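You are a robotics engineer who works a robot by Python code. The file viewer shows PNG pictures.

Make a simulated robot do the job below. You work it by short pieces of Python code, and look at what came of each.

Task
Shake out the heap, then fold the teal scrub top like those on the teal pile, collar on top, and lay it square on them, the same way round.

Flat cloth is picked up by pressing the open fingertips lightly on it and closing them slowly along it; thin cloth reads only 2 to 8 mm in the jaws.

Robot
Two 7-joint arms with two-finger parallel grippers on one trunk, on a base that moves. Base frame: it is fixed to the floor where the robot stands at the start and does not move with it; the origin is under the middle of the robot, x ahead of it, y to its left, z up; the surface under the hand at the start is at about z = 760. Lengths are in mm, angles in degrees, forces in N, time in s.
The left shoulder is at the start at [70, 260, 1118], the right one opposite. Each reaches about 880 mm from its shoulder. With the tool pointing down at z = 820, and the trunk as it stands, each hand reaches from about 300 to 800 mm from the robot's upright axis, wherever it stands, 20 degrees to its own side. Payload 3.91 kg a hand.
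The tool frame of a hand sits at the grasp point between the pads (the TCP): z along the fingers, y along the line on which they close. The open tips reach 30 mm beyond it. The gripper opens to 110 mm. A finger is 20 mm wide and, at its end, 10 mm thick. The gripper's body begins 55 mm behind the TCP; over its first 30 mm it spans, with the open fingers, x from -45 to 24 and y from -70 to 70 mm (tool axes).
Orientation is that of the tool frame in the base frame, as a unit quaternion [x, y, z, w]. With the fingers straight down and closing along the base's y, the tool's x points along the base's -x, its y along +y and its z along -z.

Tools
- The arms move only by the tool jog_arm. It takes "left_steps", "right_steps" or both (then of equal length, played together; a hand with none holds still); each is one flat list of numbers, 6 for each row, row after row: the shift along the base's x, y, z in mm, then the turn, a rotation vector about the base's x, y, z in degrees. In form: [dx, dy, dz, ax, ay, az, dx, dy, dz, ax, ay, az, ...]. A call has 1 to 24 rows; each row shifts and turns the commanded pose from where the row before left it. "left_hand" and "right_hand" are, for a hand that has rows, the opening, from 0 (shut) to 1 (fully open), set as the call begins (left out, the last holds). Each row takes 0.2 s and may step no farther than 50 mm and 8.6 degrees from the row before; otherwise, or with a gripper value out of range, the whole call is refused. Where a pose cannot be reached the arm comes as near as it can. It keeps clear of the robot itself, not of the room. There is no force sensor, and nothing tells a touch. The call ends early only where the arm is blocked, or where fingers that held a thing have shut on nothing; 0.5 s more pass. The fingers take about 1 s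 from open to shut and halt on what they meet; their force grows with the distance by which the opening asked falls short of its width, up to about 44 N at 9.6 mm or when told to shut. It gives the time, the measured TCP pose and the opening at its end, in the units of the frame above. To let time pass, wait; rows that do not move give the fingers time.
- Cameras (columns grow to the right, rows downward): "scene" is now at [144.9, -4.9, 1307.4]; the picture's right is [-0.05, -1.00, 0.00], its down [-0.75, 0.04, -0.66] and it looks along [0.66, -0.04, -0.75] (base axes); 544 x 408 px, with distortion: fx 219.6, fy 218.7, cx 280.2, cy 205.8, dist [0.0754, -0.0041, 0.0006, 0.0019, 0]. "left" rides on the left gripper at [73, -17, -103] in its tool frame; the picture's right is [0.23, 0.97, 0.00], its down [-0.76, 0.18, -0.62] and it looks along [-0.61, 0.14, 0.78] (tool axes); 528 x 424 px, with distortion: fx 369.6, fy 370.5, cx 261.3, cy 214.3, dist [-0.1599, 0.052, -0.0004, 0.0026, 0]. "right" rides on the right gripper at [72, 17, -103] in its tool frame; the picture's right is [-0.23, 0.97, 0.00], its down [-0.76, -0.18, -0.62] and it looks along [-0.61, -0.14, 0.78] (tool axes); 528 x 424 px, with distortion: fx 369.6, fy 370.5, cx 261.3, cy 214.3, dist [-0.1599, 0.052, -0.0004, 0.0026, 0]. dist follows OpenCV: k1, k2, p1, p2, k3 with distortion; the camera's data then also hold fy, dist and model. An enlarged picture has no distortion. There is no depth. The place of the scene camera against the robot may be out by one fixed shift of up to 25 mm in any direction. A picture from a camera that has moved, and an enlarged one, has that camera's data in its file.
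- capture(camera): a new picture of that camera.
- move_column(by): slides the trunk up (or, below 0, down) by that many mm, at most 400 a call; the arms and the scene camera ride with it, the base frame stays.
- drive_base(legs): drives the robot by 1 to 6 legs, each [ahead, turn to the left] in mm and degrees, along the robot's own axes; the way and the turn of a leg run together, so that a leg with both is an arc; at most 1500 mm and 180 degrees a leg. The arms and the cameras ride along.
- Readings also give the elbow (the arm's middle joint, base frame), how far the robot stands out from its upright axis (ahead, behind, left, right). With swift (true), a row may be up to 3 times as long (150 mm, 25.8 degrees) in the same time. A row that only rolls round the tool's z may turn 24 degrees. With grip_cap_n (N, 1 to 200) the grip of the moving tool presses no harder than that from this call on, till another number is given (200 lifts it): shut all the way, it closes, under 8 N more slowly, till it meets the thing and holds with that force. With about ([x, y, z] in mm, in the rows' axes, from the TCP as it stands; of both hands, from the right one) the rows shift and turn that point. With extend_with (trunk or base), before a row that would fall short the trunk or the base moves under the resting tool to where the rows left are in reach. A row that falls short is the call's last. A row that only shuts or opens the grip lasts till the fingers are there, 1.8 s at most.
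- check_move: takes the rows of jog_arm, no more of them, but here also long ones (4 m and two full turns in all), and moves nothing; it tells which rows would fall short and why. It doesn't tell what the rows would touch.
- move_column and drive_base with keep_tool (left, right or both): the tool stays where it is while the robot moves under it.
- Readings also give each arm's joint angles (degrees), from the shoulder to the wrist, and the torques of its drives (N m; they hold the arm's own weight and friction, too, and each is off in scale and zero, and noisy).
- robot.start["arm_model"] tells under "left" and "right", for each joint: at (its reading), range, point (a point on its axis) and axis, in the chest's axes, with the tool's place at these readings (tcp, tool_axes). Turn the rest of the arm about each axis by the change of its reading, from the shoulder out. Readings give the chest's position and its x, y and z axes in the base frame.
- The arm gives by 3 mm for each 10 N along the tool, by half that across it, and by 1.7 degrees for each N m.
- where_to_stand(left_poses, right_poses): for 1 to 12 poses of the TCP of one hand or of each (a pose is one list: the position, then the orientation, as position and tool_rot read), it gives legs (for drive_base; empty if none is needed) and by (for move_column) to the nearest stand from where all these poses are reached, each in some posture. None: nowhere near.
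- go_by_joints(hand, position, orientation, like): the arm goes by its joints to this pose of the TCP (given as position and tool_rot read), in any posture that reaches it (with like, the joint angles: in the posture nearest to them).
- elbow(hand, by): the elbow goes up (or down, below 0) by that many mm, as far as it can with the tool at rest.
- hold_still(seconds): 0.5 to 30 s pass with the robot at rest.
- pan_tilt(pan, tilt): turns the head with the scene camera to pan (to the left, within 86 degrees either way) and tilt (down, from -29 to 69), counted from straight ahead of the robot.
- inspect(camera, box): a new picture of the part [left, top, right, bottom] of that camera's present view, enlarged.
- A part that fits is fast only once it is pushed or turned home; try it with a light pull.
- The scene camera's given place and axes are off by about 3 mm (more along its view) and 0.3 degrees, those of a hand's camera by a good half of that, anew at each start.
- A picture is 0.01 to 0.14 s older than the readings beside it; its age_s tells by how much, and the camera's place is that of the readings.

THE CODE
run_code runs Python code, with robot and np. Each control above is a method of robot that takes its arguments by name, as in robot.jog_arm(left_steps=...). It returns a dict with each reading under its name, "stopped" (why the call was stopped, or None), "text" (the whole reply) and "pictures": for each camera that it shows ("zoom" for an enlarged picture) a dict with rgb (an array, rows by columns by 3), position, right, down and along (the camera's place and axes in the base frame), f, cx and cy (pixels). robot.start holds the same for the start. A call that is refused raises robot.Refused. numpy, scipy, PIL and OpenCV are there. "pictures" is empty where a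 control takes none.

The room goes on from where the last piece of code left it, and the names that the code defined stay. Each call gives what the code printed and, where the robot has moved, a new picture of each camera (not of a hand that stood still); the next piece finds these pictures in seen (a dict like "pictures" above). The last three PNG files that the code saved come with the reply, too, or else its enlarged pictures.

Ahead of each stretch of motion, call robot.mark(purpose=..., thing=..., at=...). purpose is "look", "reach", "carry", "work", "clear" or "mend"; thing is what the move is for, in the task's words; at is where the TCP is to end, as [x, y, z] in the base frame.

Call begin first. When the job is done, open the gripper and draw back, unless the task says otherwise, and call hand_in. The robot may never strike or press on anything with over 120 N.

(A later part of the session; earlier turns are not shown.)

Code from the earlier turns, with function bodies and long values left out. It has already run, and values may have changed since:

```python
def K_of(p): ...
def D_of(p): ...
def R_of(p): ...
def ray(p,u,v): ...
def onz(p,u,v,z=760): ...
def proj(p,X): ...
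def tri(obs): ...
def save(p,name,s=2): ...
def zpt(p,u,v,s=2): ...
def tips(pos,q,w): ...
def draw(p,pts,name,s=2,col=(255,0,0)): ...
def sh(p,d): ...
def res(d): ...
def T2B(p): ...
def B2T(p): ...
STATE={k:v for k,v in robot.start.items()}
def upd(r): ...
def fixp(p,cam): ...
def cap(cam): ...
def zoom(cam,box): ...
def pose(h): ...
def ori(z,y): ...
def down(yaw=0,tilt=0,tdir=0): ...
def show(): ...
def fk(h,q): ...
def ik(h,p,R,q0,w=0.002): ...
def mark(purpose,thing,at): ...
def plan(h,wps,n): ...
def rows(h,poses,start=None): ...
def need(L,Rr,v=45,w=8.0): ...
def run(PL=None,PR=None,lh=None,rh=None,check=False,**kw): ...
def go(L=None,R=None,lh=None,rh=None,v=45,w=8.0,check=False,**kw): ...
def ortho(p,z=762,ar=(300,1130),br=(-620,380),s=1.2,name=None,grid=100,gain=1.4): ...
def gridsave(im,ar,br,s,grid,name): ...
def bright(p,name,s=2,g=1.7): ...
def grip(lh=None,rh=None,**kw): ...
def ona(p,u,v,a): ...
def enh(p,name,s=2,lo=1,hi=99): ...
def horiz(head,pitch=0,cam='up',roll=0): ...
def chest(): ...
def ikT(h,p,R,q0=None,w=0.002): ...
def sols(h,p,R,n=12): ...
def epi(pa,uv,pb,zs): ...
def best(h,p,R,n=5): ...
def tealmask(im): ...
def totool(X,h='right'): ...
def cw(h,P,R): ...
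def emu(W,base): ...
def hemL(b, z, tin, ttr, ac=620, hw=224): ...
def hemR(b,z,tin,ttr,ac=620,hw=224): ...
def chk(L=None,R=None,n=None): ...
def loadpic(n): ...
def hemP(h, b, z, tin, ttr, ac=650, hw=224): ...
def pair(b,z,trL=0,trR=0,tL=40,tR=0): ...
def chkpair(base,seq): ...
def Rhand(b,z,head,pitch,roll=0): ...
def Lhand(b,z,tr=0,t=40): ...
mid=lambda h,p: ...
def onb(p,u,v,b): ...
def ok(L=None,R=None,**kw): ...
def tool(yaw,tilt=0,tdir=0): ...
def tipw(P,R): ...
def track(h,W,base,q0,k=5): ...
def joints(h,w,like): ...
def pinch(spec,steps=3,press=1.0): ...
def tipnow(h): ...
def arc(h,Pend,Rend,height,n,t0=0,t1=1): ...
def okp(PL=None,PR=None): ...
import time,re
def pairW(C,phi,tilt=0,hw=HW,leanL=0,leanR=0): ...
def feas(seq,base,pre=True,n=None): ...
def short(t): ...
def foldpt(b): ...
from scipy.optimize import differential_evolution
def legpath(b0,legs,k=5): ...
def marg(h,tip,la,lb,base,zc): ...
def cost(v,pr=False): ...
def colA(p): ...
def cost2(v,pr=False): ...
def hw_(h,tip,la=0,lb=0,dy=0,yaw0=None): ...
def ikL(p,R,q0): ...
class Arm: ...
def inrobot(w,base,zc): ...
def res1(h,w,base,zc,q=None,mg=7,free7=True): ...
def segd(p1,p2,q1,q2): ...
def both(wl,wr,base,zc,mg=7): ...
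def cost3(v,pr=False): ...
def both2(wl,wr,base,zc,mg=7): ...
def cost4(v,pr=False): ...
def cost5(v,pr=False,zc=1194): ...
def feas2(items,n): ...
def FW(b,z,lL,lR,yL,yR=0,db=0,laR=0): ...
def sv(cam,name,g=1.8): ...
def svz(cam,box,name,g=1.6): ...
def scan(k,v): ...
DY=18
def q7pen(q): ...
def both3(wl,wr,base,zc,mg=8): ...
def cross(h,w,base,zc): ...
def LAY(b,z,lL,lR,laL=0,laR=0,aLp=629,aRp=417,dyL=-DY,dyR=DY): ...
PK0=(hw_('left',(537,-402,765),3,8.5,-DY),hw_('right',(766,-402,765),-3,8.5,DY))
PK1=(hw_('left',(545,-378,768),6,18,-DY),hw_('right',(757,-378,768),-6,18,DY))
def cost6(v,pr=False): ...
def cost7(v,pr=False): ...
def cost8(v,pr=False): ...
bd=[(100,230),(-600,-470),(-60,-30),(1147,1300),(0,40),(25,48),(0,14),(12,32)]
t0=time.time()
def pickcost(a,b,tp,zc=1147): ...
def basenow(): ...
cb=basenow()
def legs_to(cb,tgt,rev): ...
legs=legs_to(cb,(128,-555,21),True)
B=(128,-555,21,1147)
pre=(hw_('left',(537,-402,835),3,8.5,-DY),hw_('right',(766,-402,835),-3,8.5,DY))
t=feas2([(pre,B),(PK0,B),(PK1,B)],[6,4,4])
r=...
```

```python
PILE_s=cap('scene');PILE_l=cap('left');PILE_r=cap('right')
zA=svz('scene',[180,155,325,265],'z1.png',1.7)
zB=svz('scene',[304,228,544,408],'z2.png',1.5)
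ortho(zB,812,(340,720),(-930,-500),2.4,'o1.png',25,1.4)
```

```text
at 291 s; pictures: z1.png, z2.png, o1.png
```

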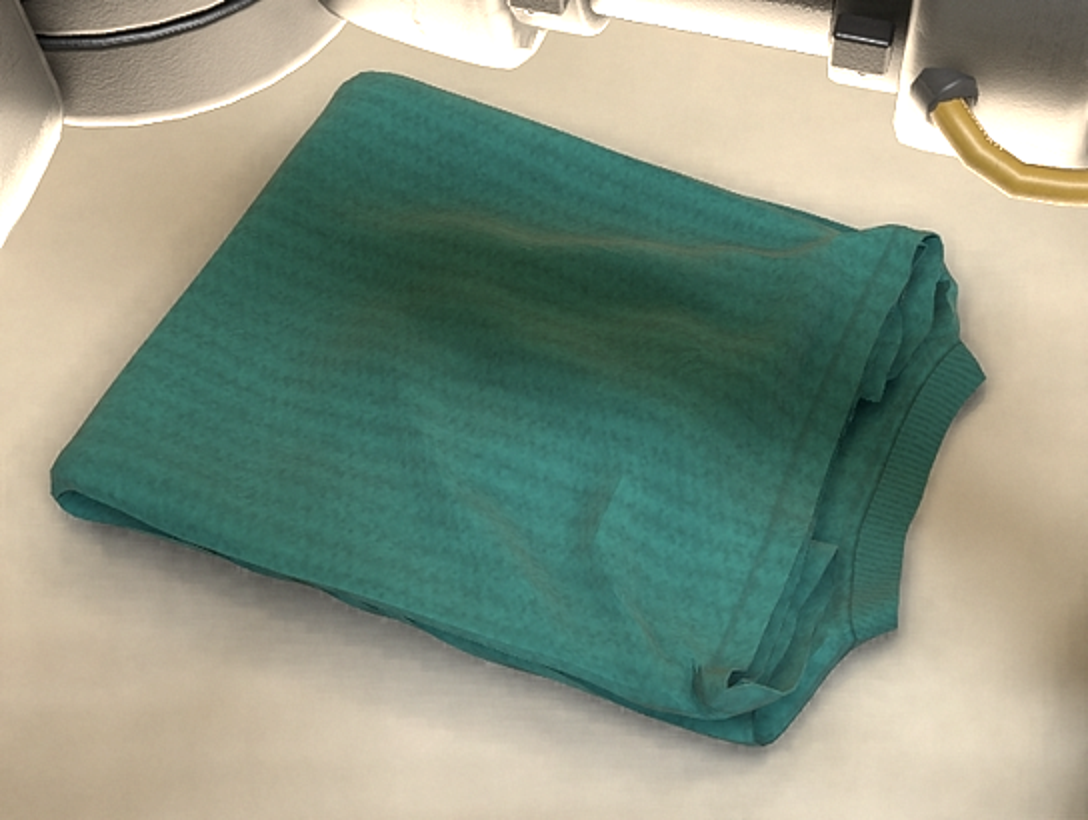

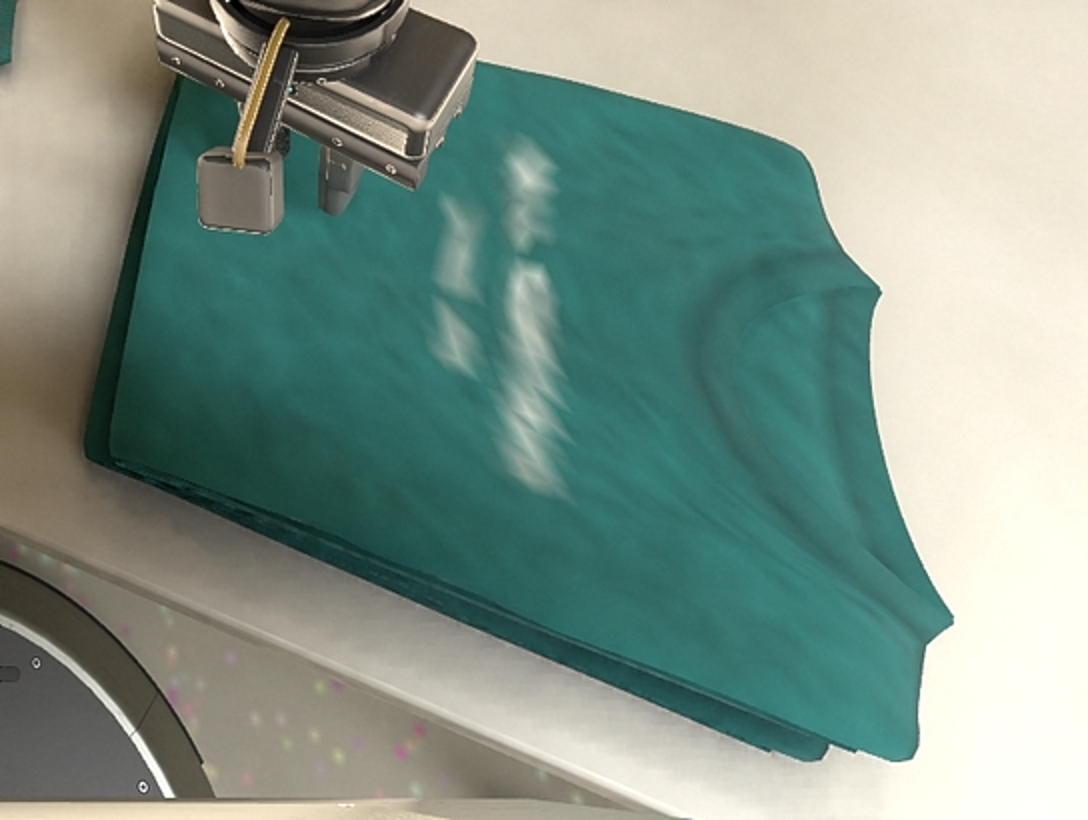

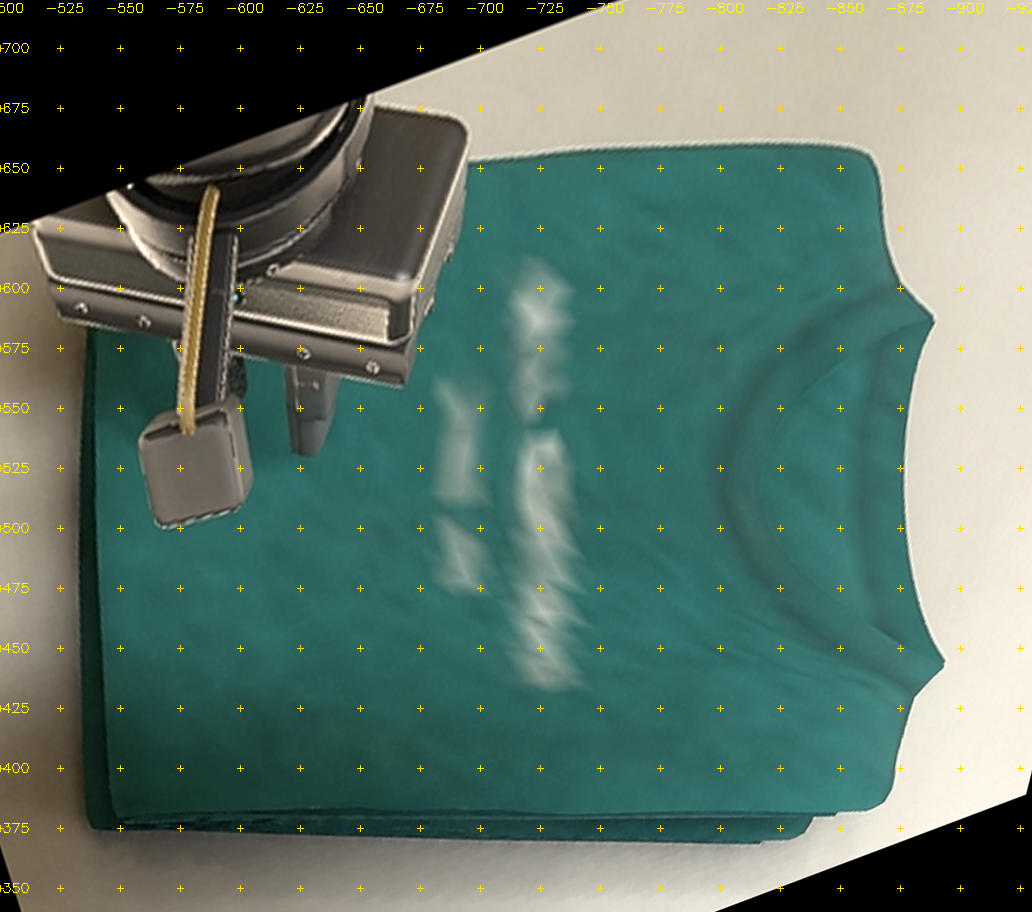

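```python
pre=(hw_('left',(537,-402,835),3,8.5,-DY),hw_('right',(764,-402,835),-3,8.5,DY))
m_=(hw_('left',(528,-470,868),2,-2,-19),hw_('right',(752,-480,868),-2,5,15))
if ok([m_[0],pre[0]],[m_[1],pre[1]]):
    mark('reach','folded teal scrub top (collar end)',pre[0][0])
    go([m_[0],pre[0]],[m_[1],pre[1]],lh=0.56,rh=0.56,v=36,w=6)
show();print(tipnow('left'),tipnow('right'))
pl=cap('left');pr=cap('right')
ortho(pl,770,(480,640),(-470,-310),4.5,'o1.png',10,2.0);ortho(pr,772,(670,830),(-470,-310),4.5,'o2.png',10,1.5)
```

```text
left [ 535.8 -406.7  865.2] z [0.05, 0.15, -0.99] y [0.3, 0.94, 0.16] w 61.1 q [105.4, -9.3, -113.7, 101.6, -70.1, 6.8, 160.5] elb [ 461.6 -242.8 1232. ]
right [ 765.1 -406.5  865. ] z [-0.05, 0.15, -0.99] y [0.31, -0.94, -0.16] w 61.9 q [98.9, 2.7, -122.0, 56.3, -59.0, 29.4, -27.7] elb [ 627.5 -632.5 1189. ]
t 293.0 base [ 121.2 -555.4] 20.700000000000003 chest [ 121.2 -554.8 1146.5] trunk [-657.0, 283.0] head [0.0, 52.0] stopped None
[ 537.2 -402.2  835.6] [ 763.5 -402.   835.4]
at 293 s; pictures: scene, right, left, o1.png, o2.png
```

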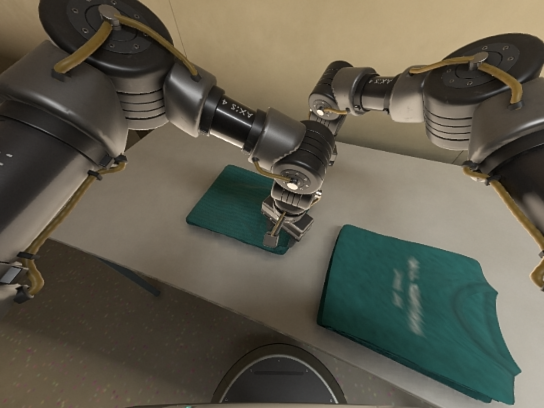

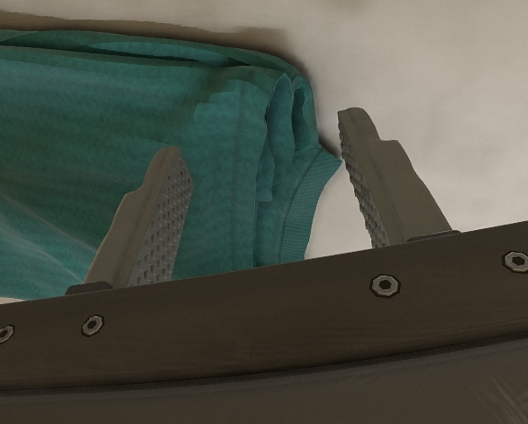

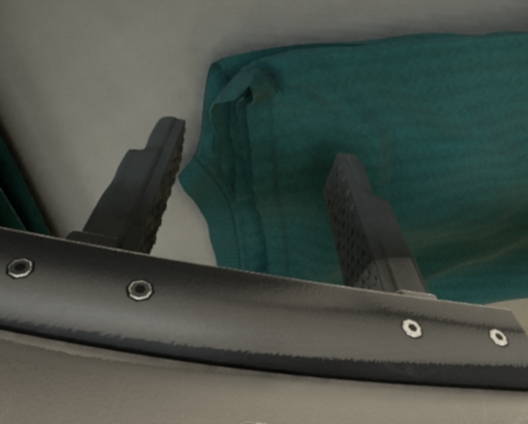

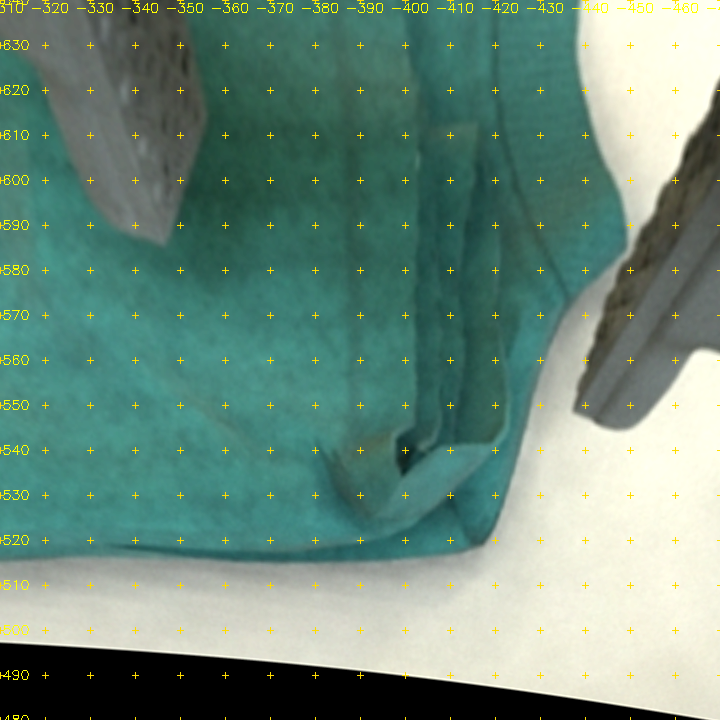

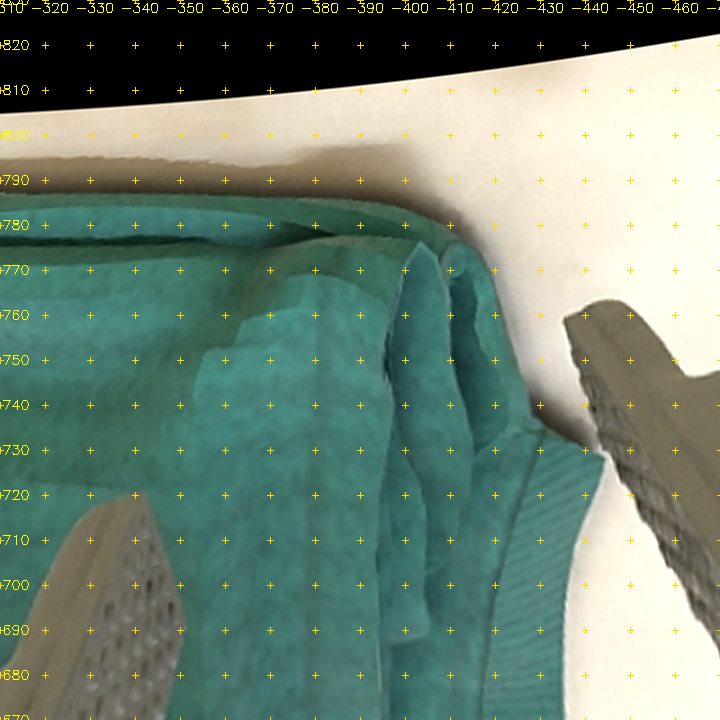

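```python
PIN={'left':(np.array([548,-374.]),-DY,90-DY),'right':(np.array([750,-371.]),180+DY,90+DY)}
def pinpose(h,w,tau,zpin):
    P,yaw,hd=PIN[h];d=np.array([np.cos(np.radians(hd)),np.sin(np.radians(hd)),0]);t=np.radians(tau)
    y=d*np.cos(t)+np.array([0,0,np.sin(t)])
    return tipw(np.r_[P,zpin]-y*w/2,tool(yaw,tau,hd))
a0=[pinpose(h,61.5,8.5,795) for h in('left','right')];a1=[pinpose(h,61.5,8.2,769.5) for h in('left','right')]
seq=[(48,10,769),(36,12.8,769),(25,16.5,769),(11,19,769)]
print(ok([a0[0],a1[0]]+[pinpose('left',*s) for s in seq],[a0[1],a1[1]]+[pinpose('right',*s) for s in seq],v=15))
if ok([a0[0],a1[0]],[a0[1],a1[1]],v=15):
    mark('reach','folded teal scrub top (collar end)',a1[0][0])
    go([a0[0],a1[0]],[a0[1],a1[1]],v=[22,9] if False else 14,w=4)
show()
for h,w in zip(('left','right'),a1): print(h,pose(h)[0]-w[0])
sv('left','l.png',2.2);sv('right','r.png',1.6)
```

```text
True
left [ 536.6 -406.5  795.5] z [0.05, 0.13, -0.99] y [0.31, 0.94, 0.14] w 61.1 q [96.8, -10.3, -118.6, 96.6, -67.0, 0.1, 157.0] elb [ 470.6 -244.8 1175. ]
right [ 760.8 -403.6  796.5] z [-0.04, 0.13, -0.99] y [0.3, -0.94, -0.14] w 61.7 q [91.8, 0.4, -124.1, 51.3, -55.5, 26.1, -28.1] elb [ 624.4 -617.8 1141. ]
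t 294.7 base [ 121.2 -555.4] 20.700000000000003 chest [ 120.1 -554.4 1146.7] trunk [-657.0, 283.0] head [0.0, 52.0] stopped None
left [-0.7  0.5  0.7]
right [0.1 0.4 1.7]
at 295 s; pictures: scene, right, left, l.png, r.png
```

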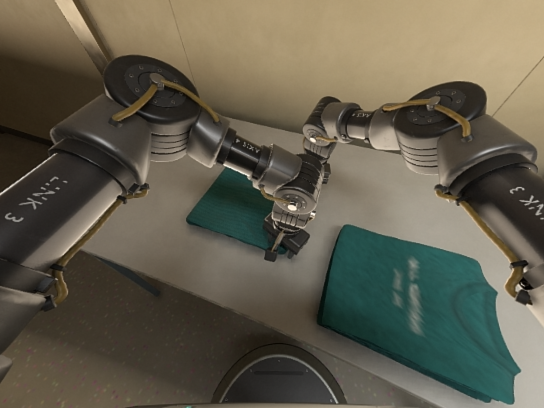

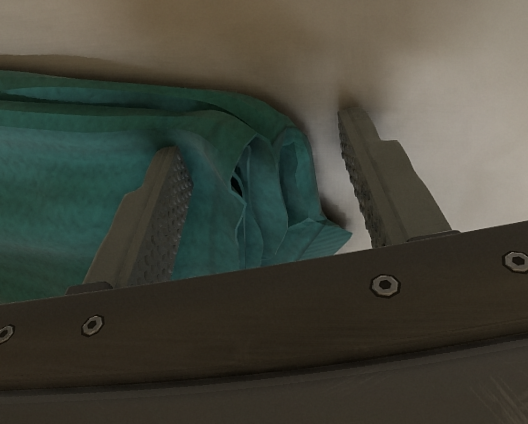

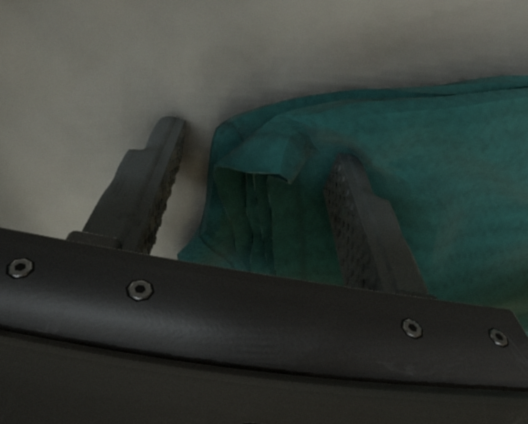

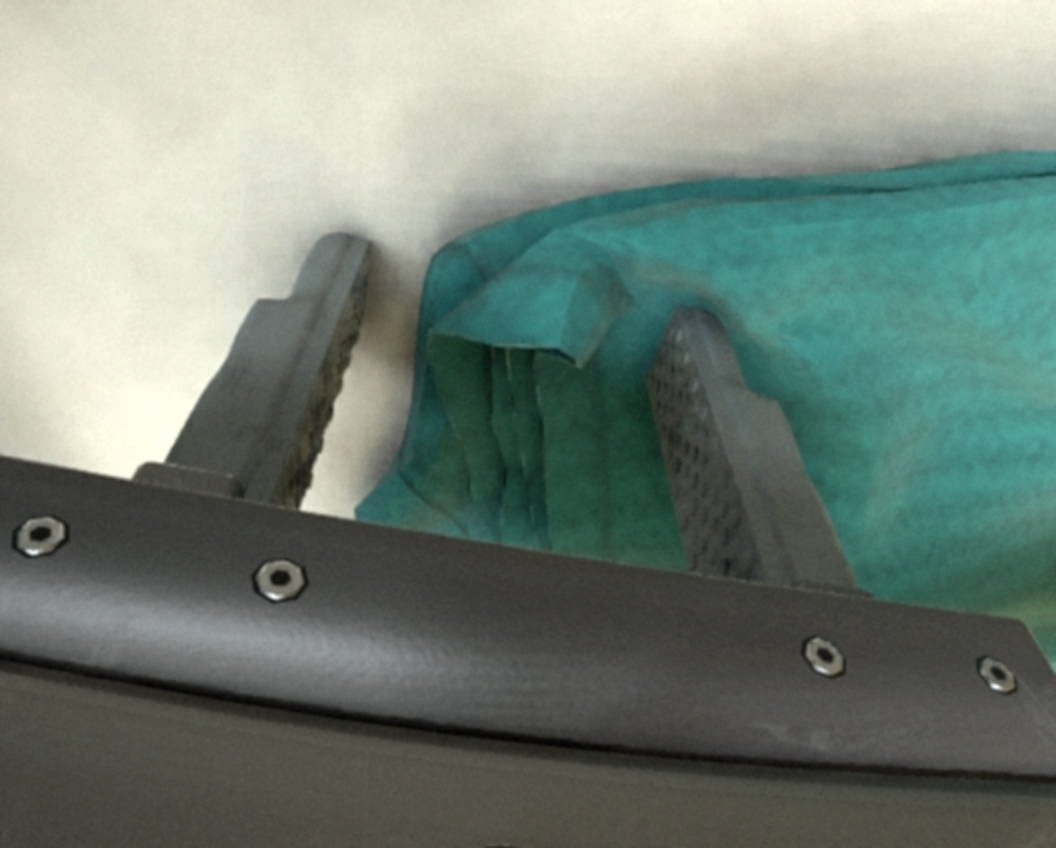

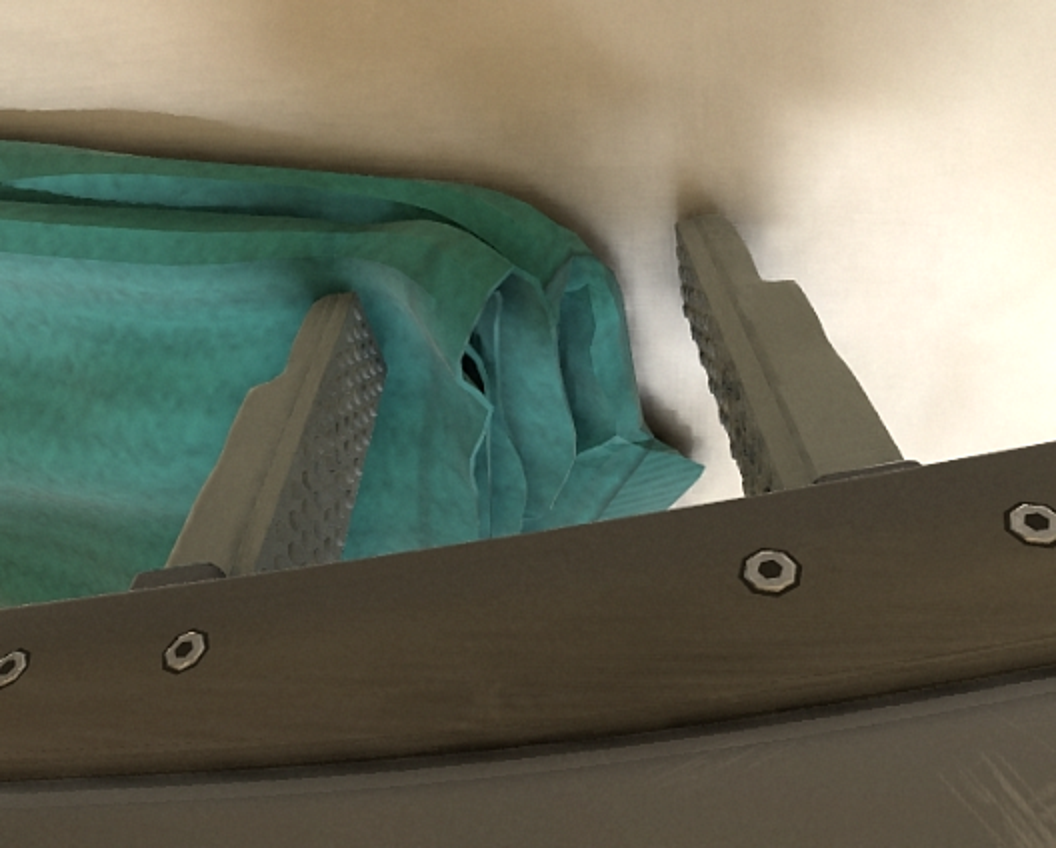

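```python
prev={'left':a1[0],'right':a1[1]}
seq=[(48,10,768.3),(36,12.8,768.3)]
def pstep(w,tau,z,last=False):
    a={}
    for h in('left','right'):
        t=pinpose(h,w,tau,z)
        a[h+'_steps']=rows(h,[t],prev[h])+[0]*6*(3 if last else 1);a[h+'_hand']=0 if last else w/110
        prev[h]=t
    r=upd(robot.jog_arm(**a))
    print(w,r['stopped'],[(h,(pose(h)[0]-prev[h][0]).round(1).tolist(),STATE[h+'_gripper_width']) for h in prev])
print(rows('left',[pinpose('left',48,10,768.3)],prev['left']))
for s in seq: pstep(*s)
sv('left','l.png',2.2);sv('right','r.png',1.6)
```

```text
[-0.715, 5.826, -1.131, 1.787, 0.219, 0.0]
48 None [('left', [-1.4, -2.9, 1.7], 48.3), ('right', [0.7, -2.9, 2.7], 48.1)]
36 None [('left', [-1.0, -1.5, 2.0], 36.1), ('right', [0.1, -2.3, 2.9], 35.5)]
at 296 s; pictures: scene, right, left, l.png, r.png
```

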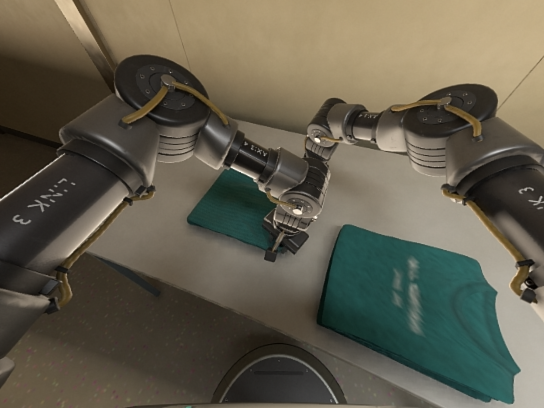

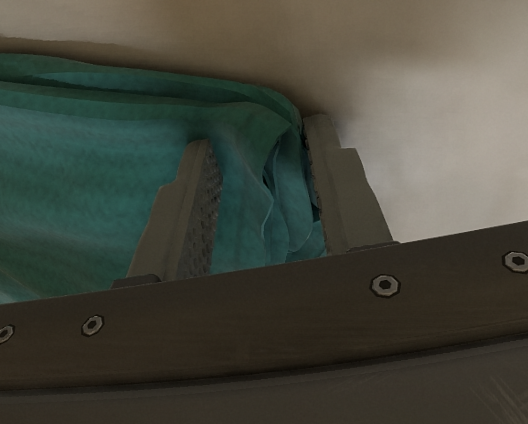

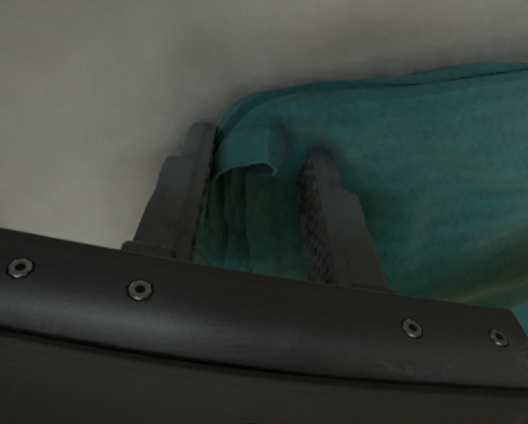

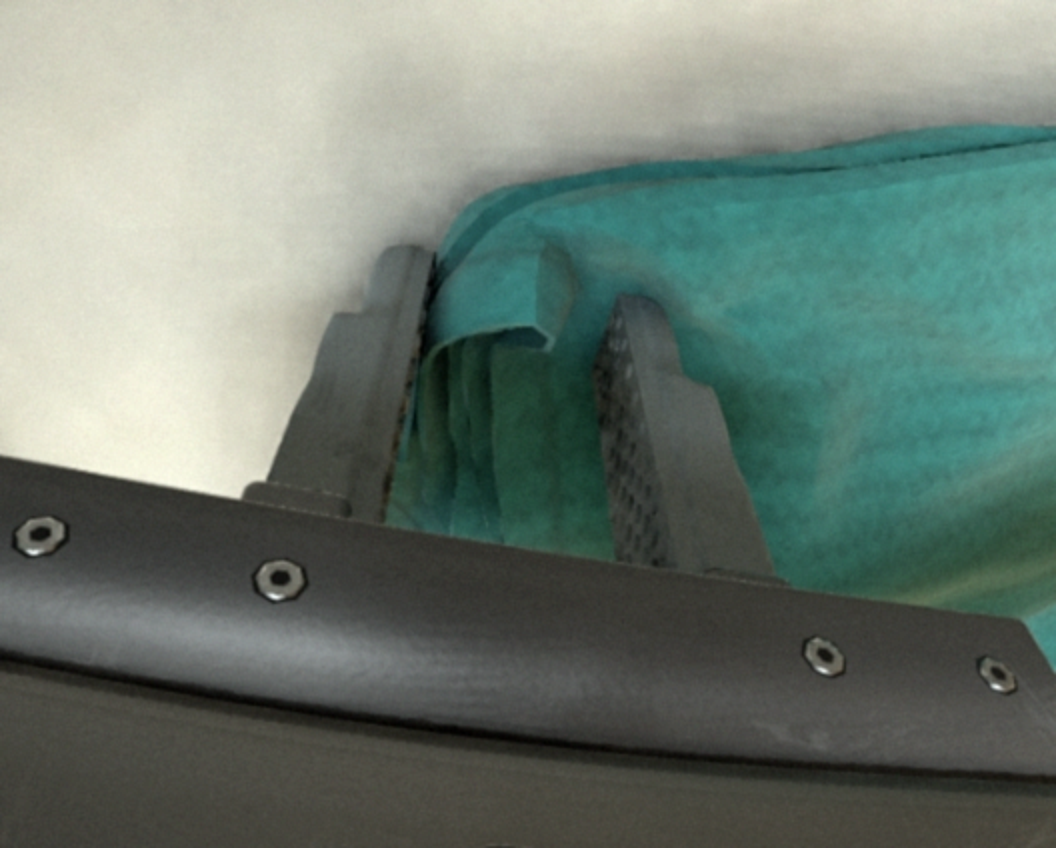

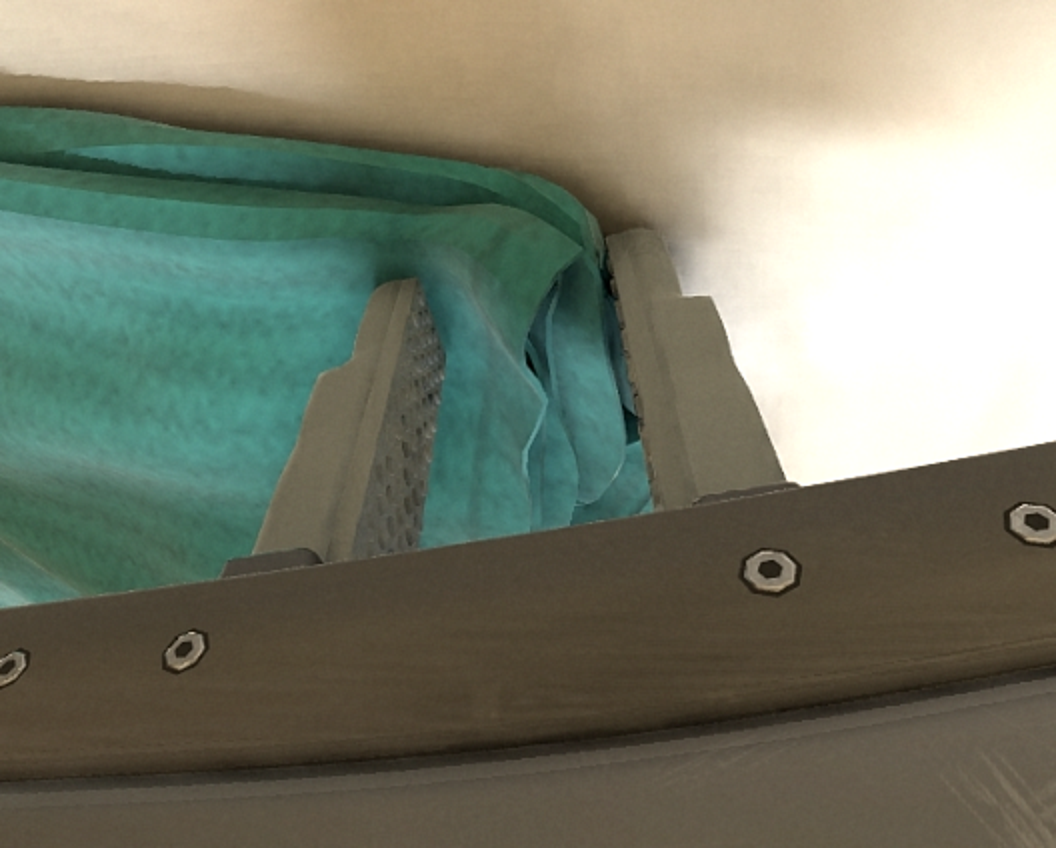

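```python
pstep(25,16.5,768.5)
pstep(13,19,769,True)
show()
sv('left','l.png',2.2);sv('right','r.png',1.6);svz('scene',[200,160,340,265],'s.png',1.7)
```

```text
25 stopped in row 2 (right hand): the held thing left the tool; the commanded pose is now the measured one [('left', [-0.2, -0.2, 2.0], 23.5), ('right', [0.1, 0.6, 3.0], 25.8)]
13 None [('left', [0.4, -0.0, 3.0], 7.8), ('right', [-0.1, 0.3, 3.7], 7.1)]
left [ 543.5 -389.1  798.2] z [0.1, 0.31, -0.95] y [0.3, 0.9, 0.33] w 7.8 q [98.4, -16.3, -122.9, 94.5, -72.4, -0.7, 160.4] elb [ 472.6 -283.3 1183.1]
right [ 754.8 -385.9  798.9] z [-0.1, 0.32, -0.94] y [0.29, -0.9, -0.33] w 7.1 q [89.6, 6.2, -117.5, 55.9, -48.8, 24.8, -28.3] elb [ 637.4 -651.4 1131. ]
t 298.8 base [ 121.2 -555.4] 20.700000000000003 chest [ 120.6 -554.6 1147.5] trunk [-658.0, 282.0] head [0.0, 52.0] stopped None
at 299 s; pictures: scene, right, left, l.png, r.png, s.png
```

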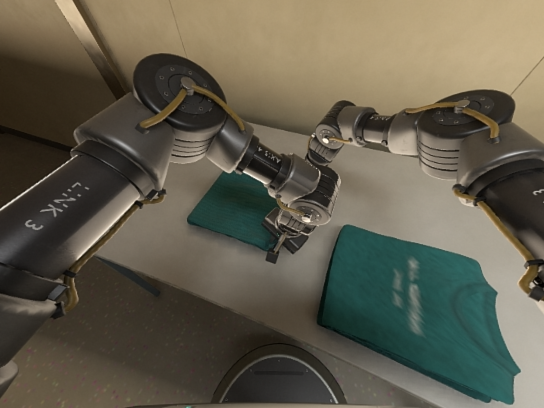

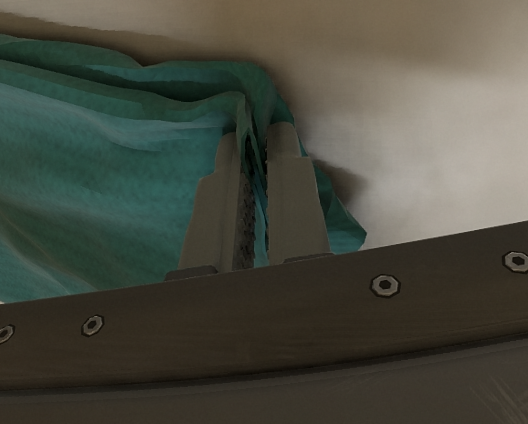

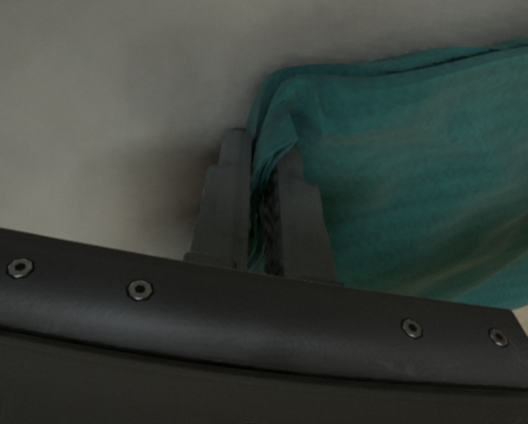

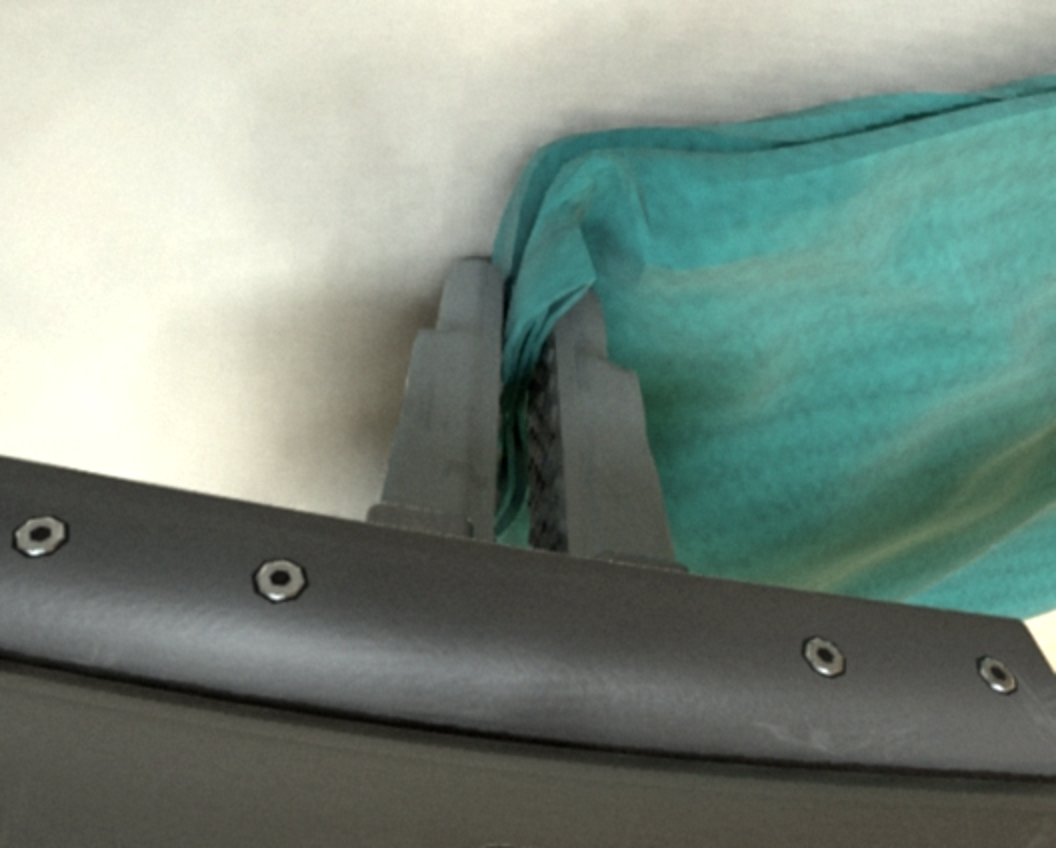

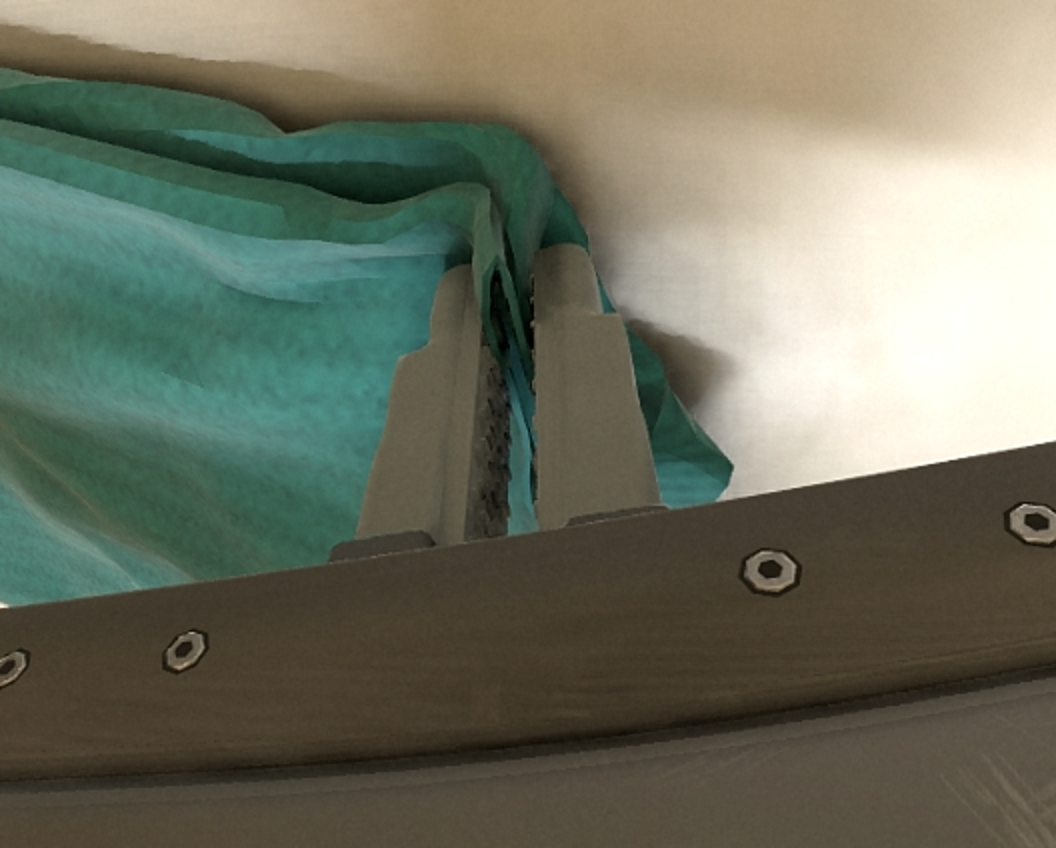

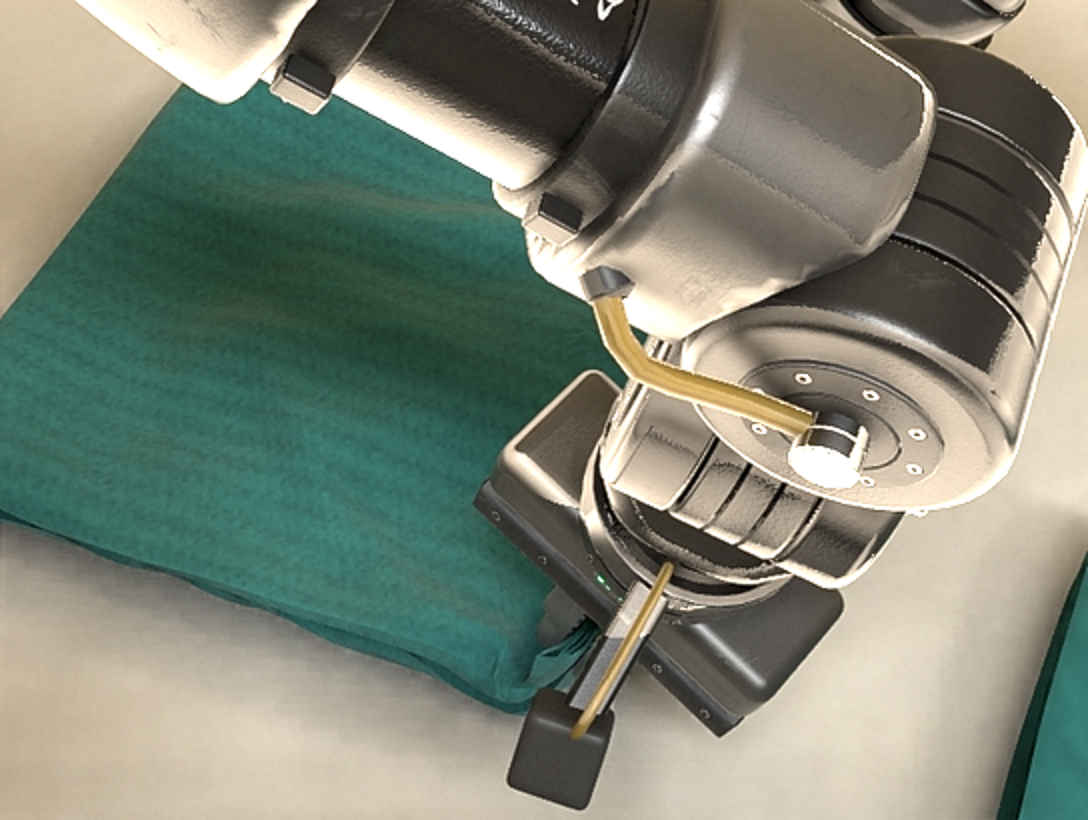

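```python
svz('right',[190,40,390,200],'r.png',2.0);svz('left',[170,50,370,210],'l.png',2.6);svz('scene',[255,215,315,260],'s.png',2.2)
```

```text
at 299 s; pictures: r.png, l.png, s.png
```

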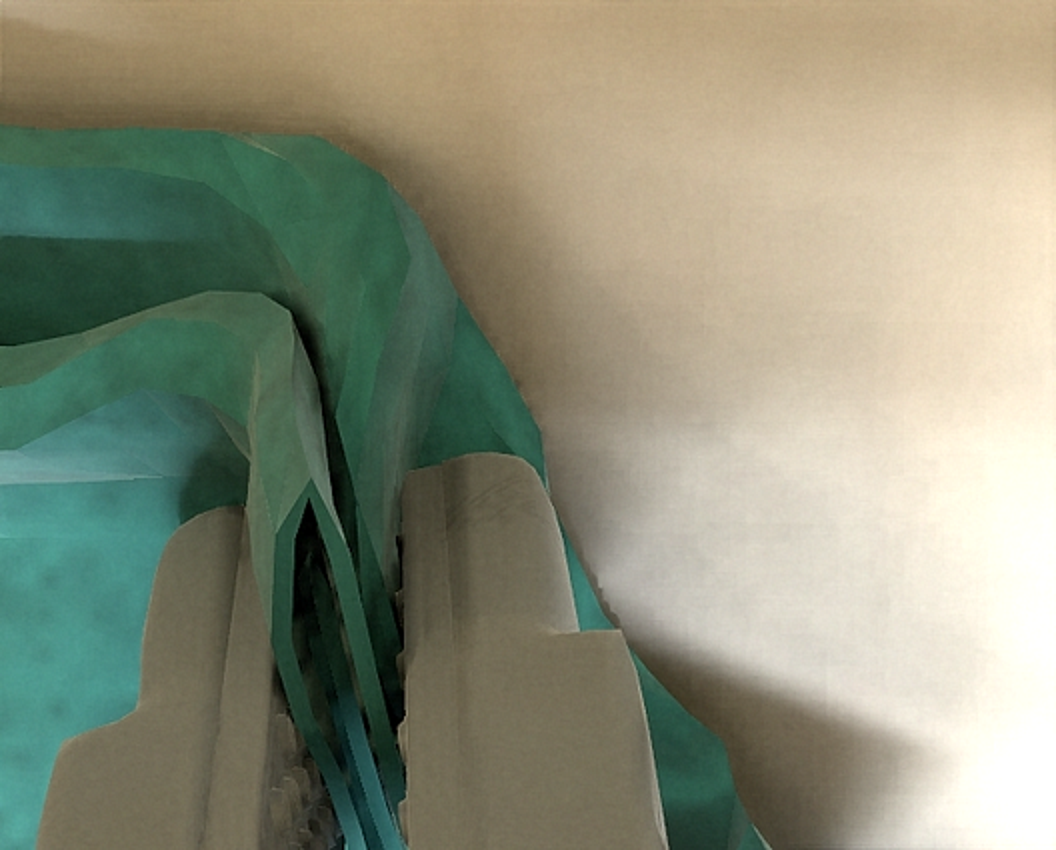

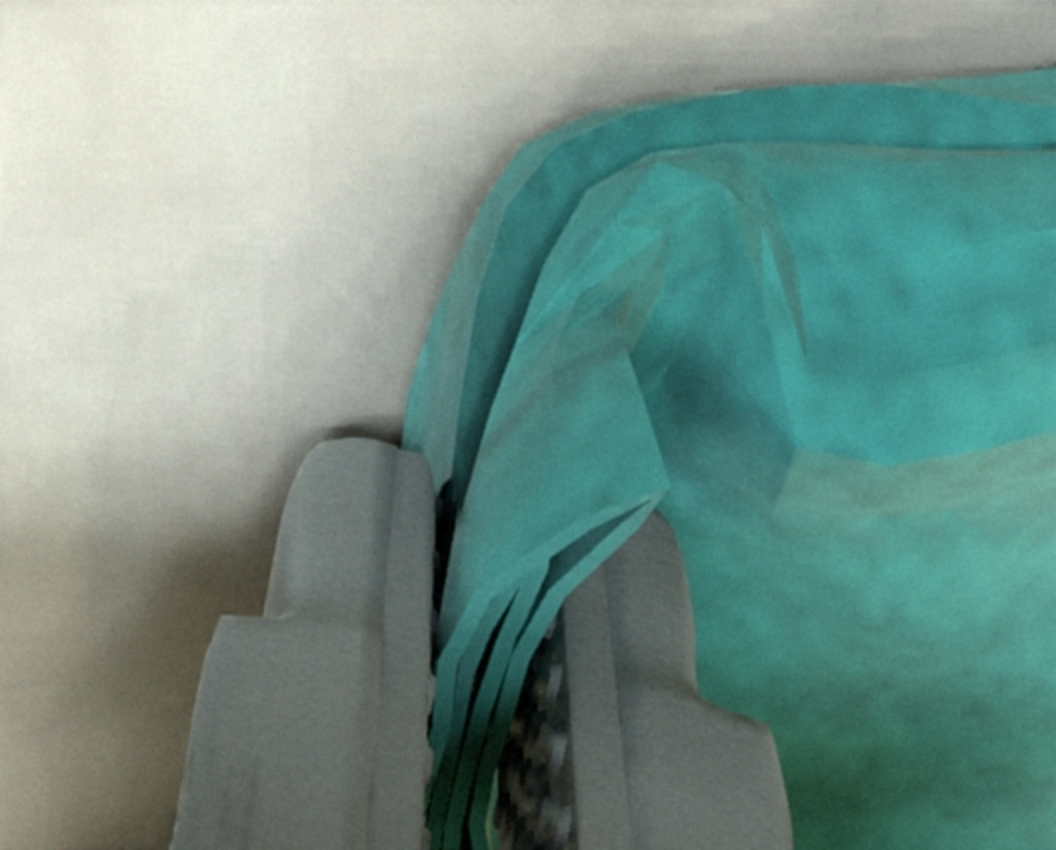

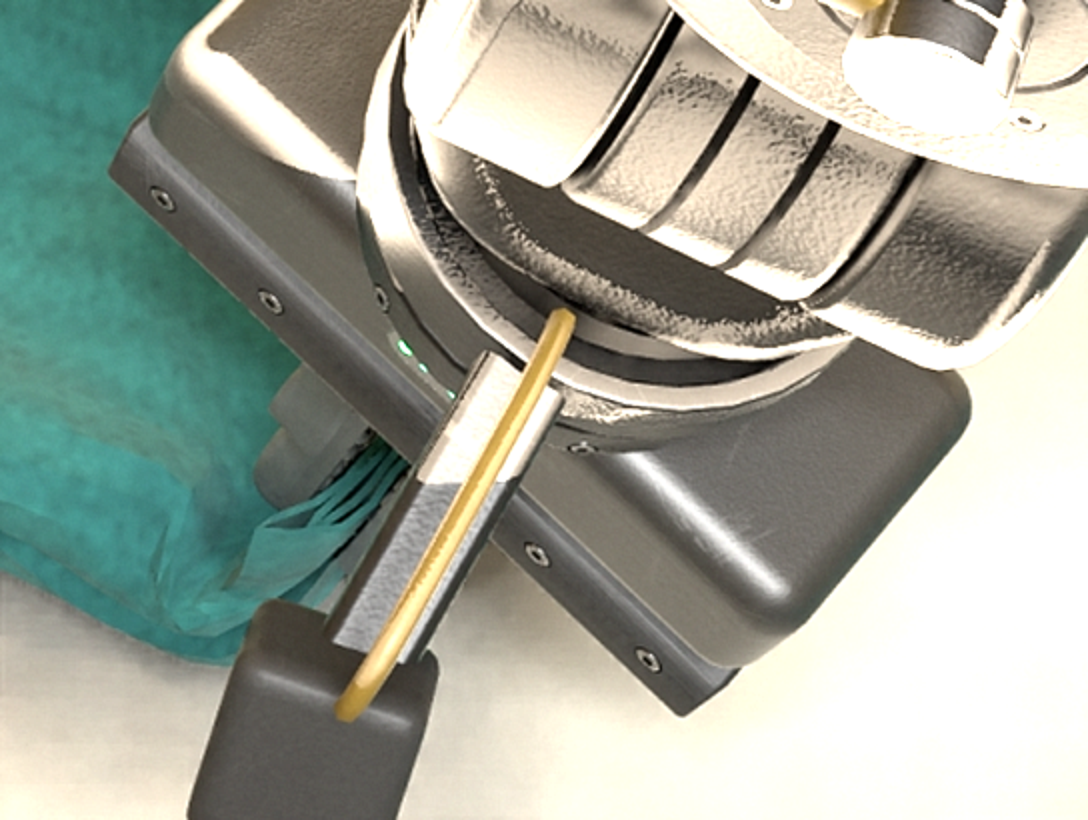

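```python
tl,tr=tipnow('left'),tipnow('right');print(tl,tr)
up=(tipw(tl+[0,4,35],tool(-DY,15,90-DY)),tipw(tr+[0,4,35],tool(180+DY,15,90+DY)))
if ok([up[0]],[up[1]],v=12):
    mark('carry','folded teal scrub top',up[0][0])
    go([up[0]],[up[1]],v=10,w=3)
show()
sv('left','l.png',2.2);sv('right','r.png',1.6);svz('scene',[200,160,340,265],'s.png',1.7)
```

```text
[ 546.5 -379.8  769.8] [ 751.8 -376.4  770.6]
left [ 543.8 -383.4  831.6] z [0.08, 0.24, -0.97] y [0.3, 0.92, 0.26] w 7.3 q [101.9, -11.3, -118.4, 98.8, -71.9, 1.9, 159.2] elb [ 467.7 -253.4 1209. ]
right [ 754.3 -380.4  832.3] z [-0.08, 0.24, -0.97] y [0.3, -0.92, -0.25] w 6.9 q [94.0, 2.9, -118.8, 55.2, -54.4, 26.4, -26.9] elb [ 630.2 -631.5 1159. ]
t 300.6 base [ 121.2 -555.4] 20.700000000000003 chest [ 121.4 -554.  1147.5] trunk [-658.0, 282.0] head [0.0, 52.0] stopped None
at 301 s; pictures: scene, right, left, l.png, r.png, s.png
```

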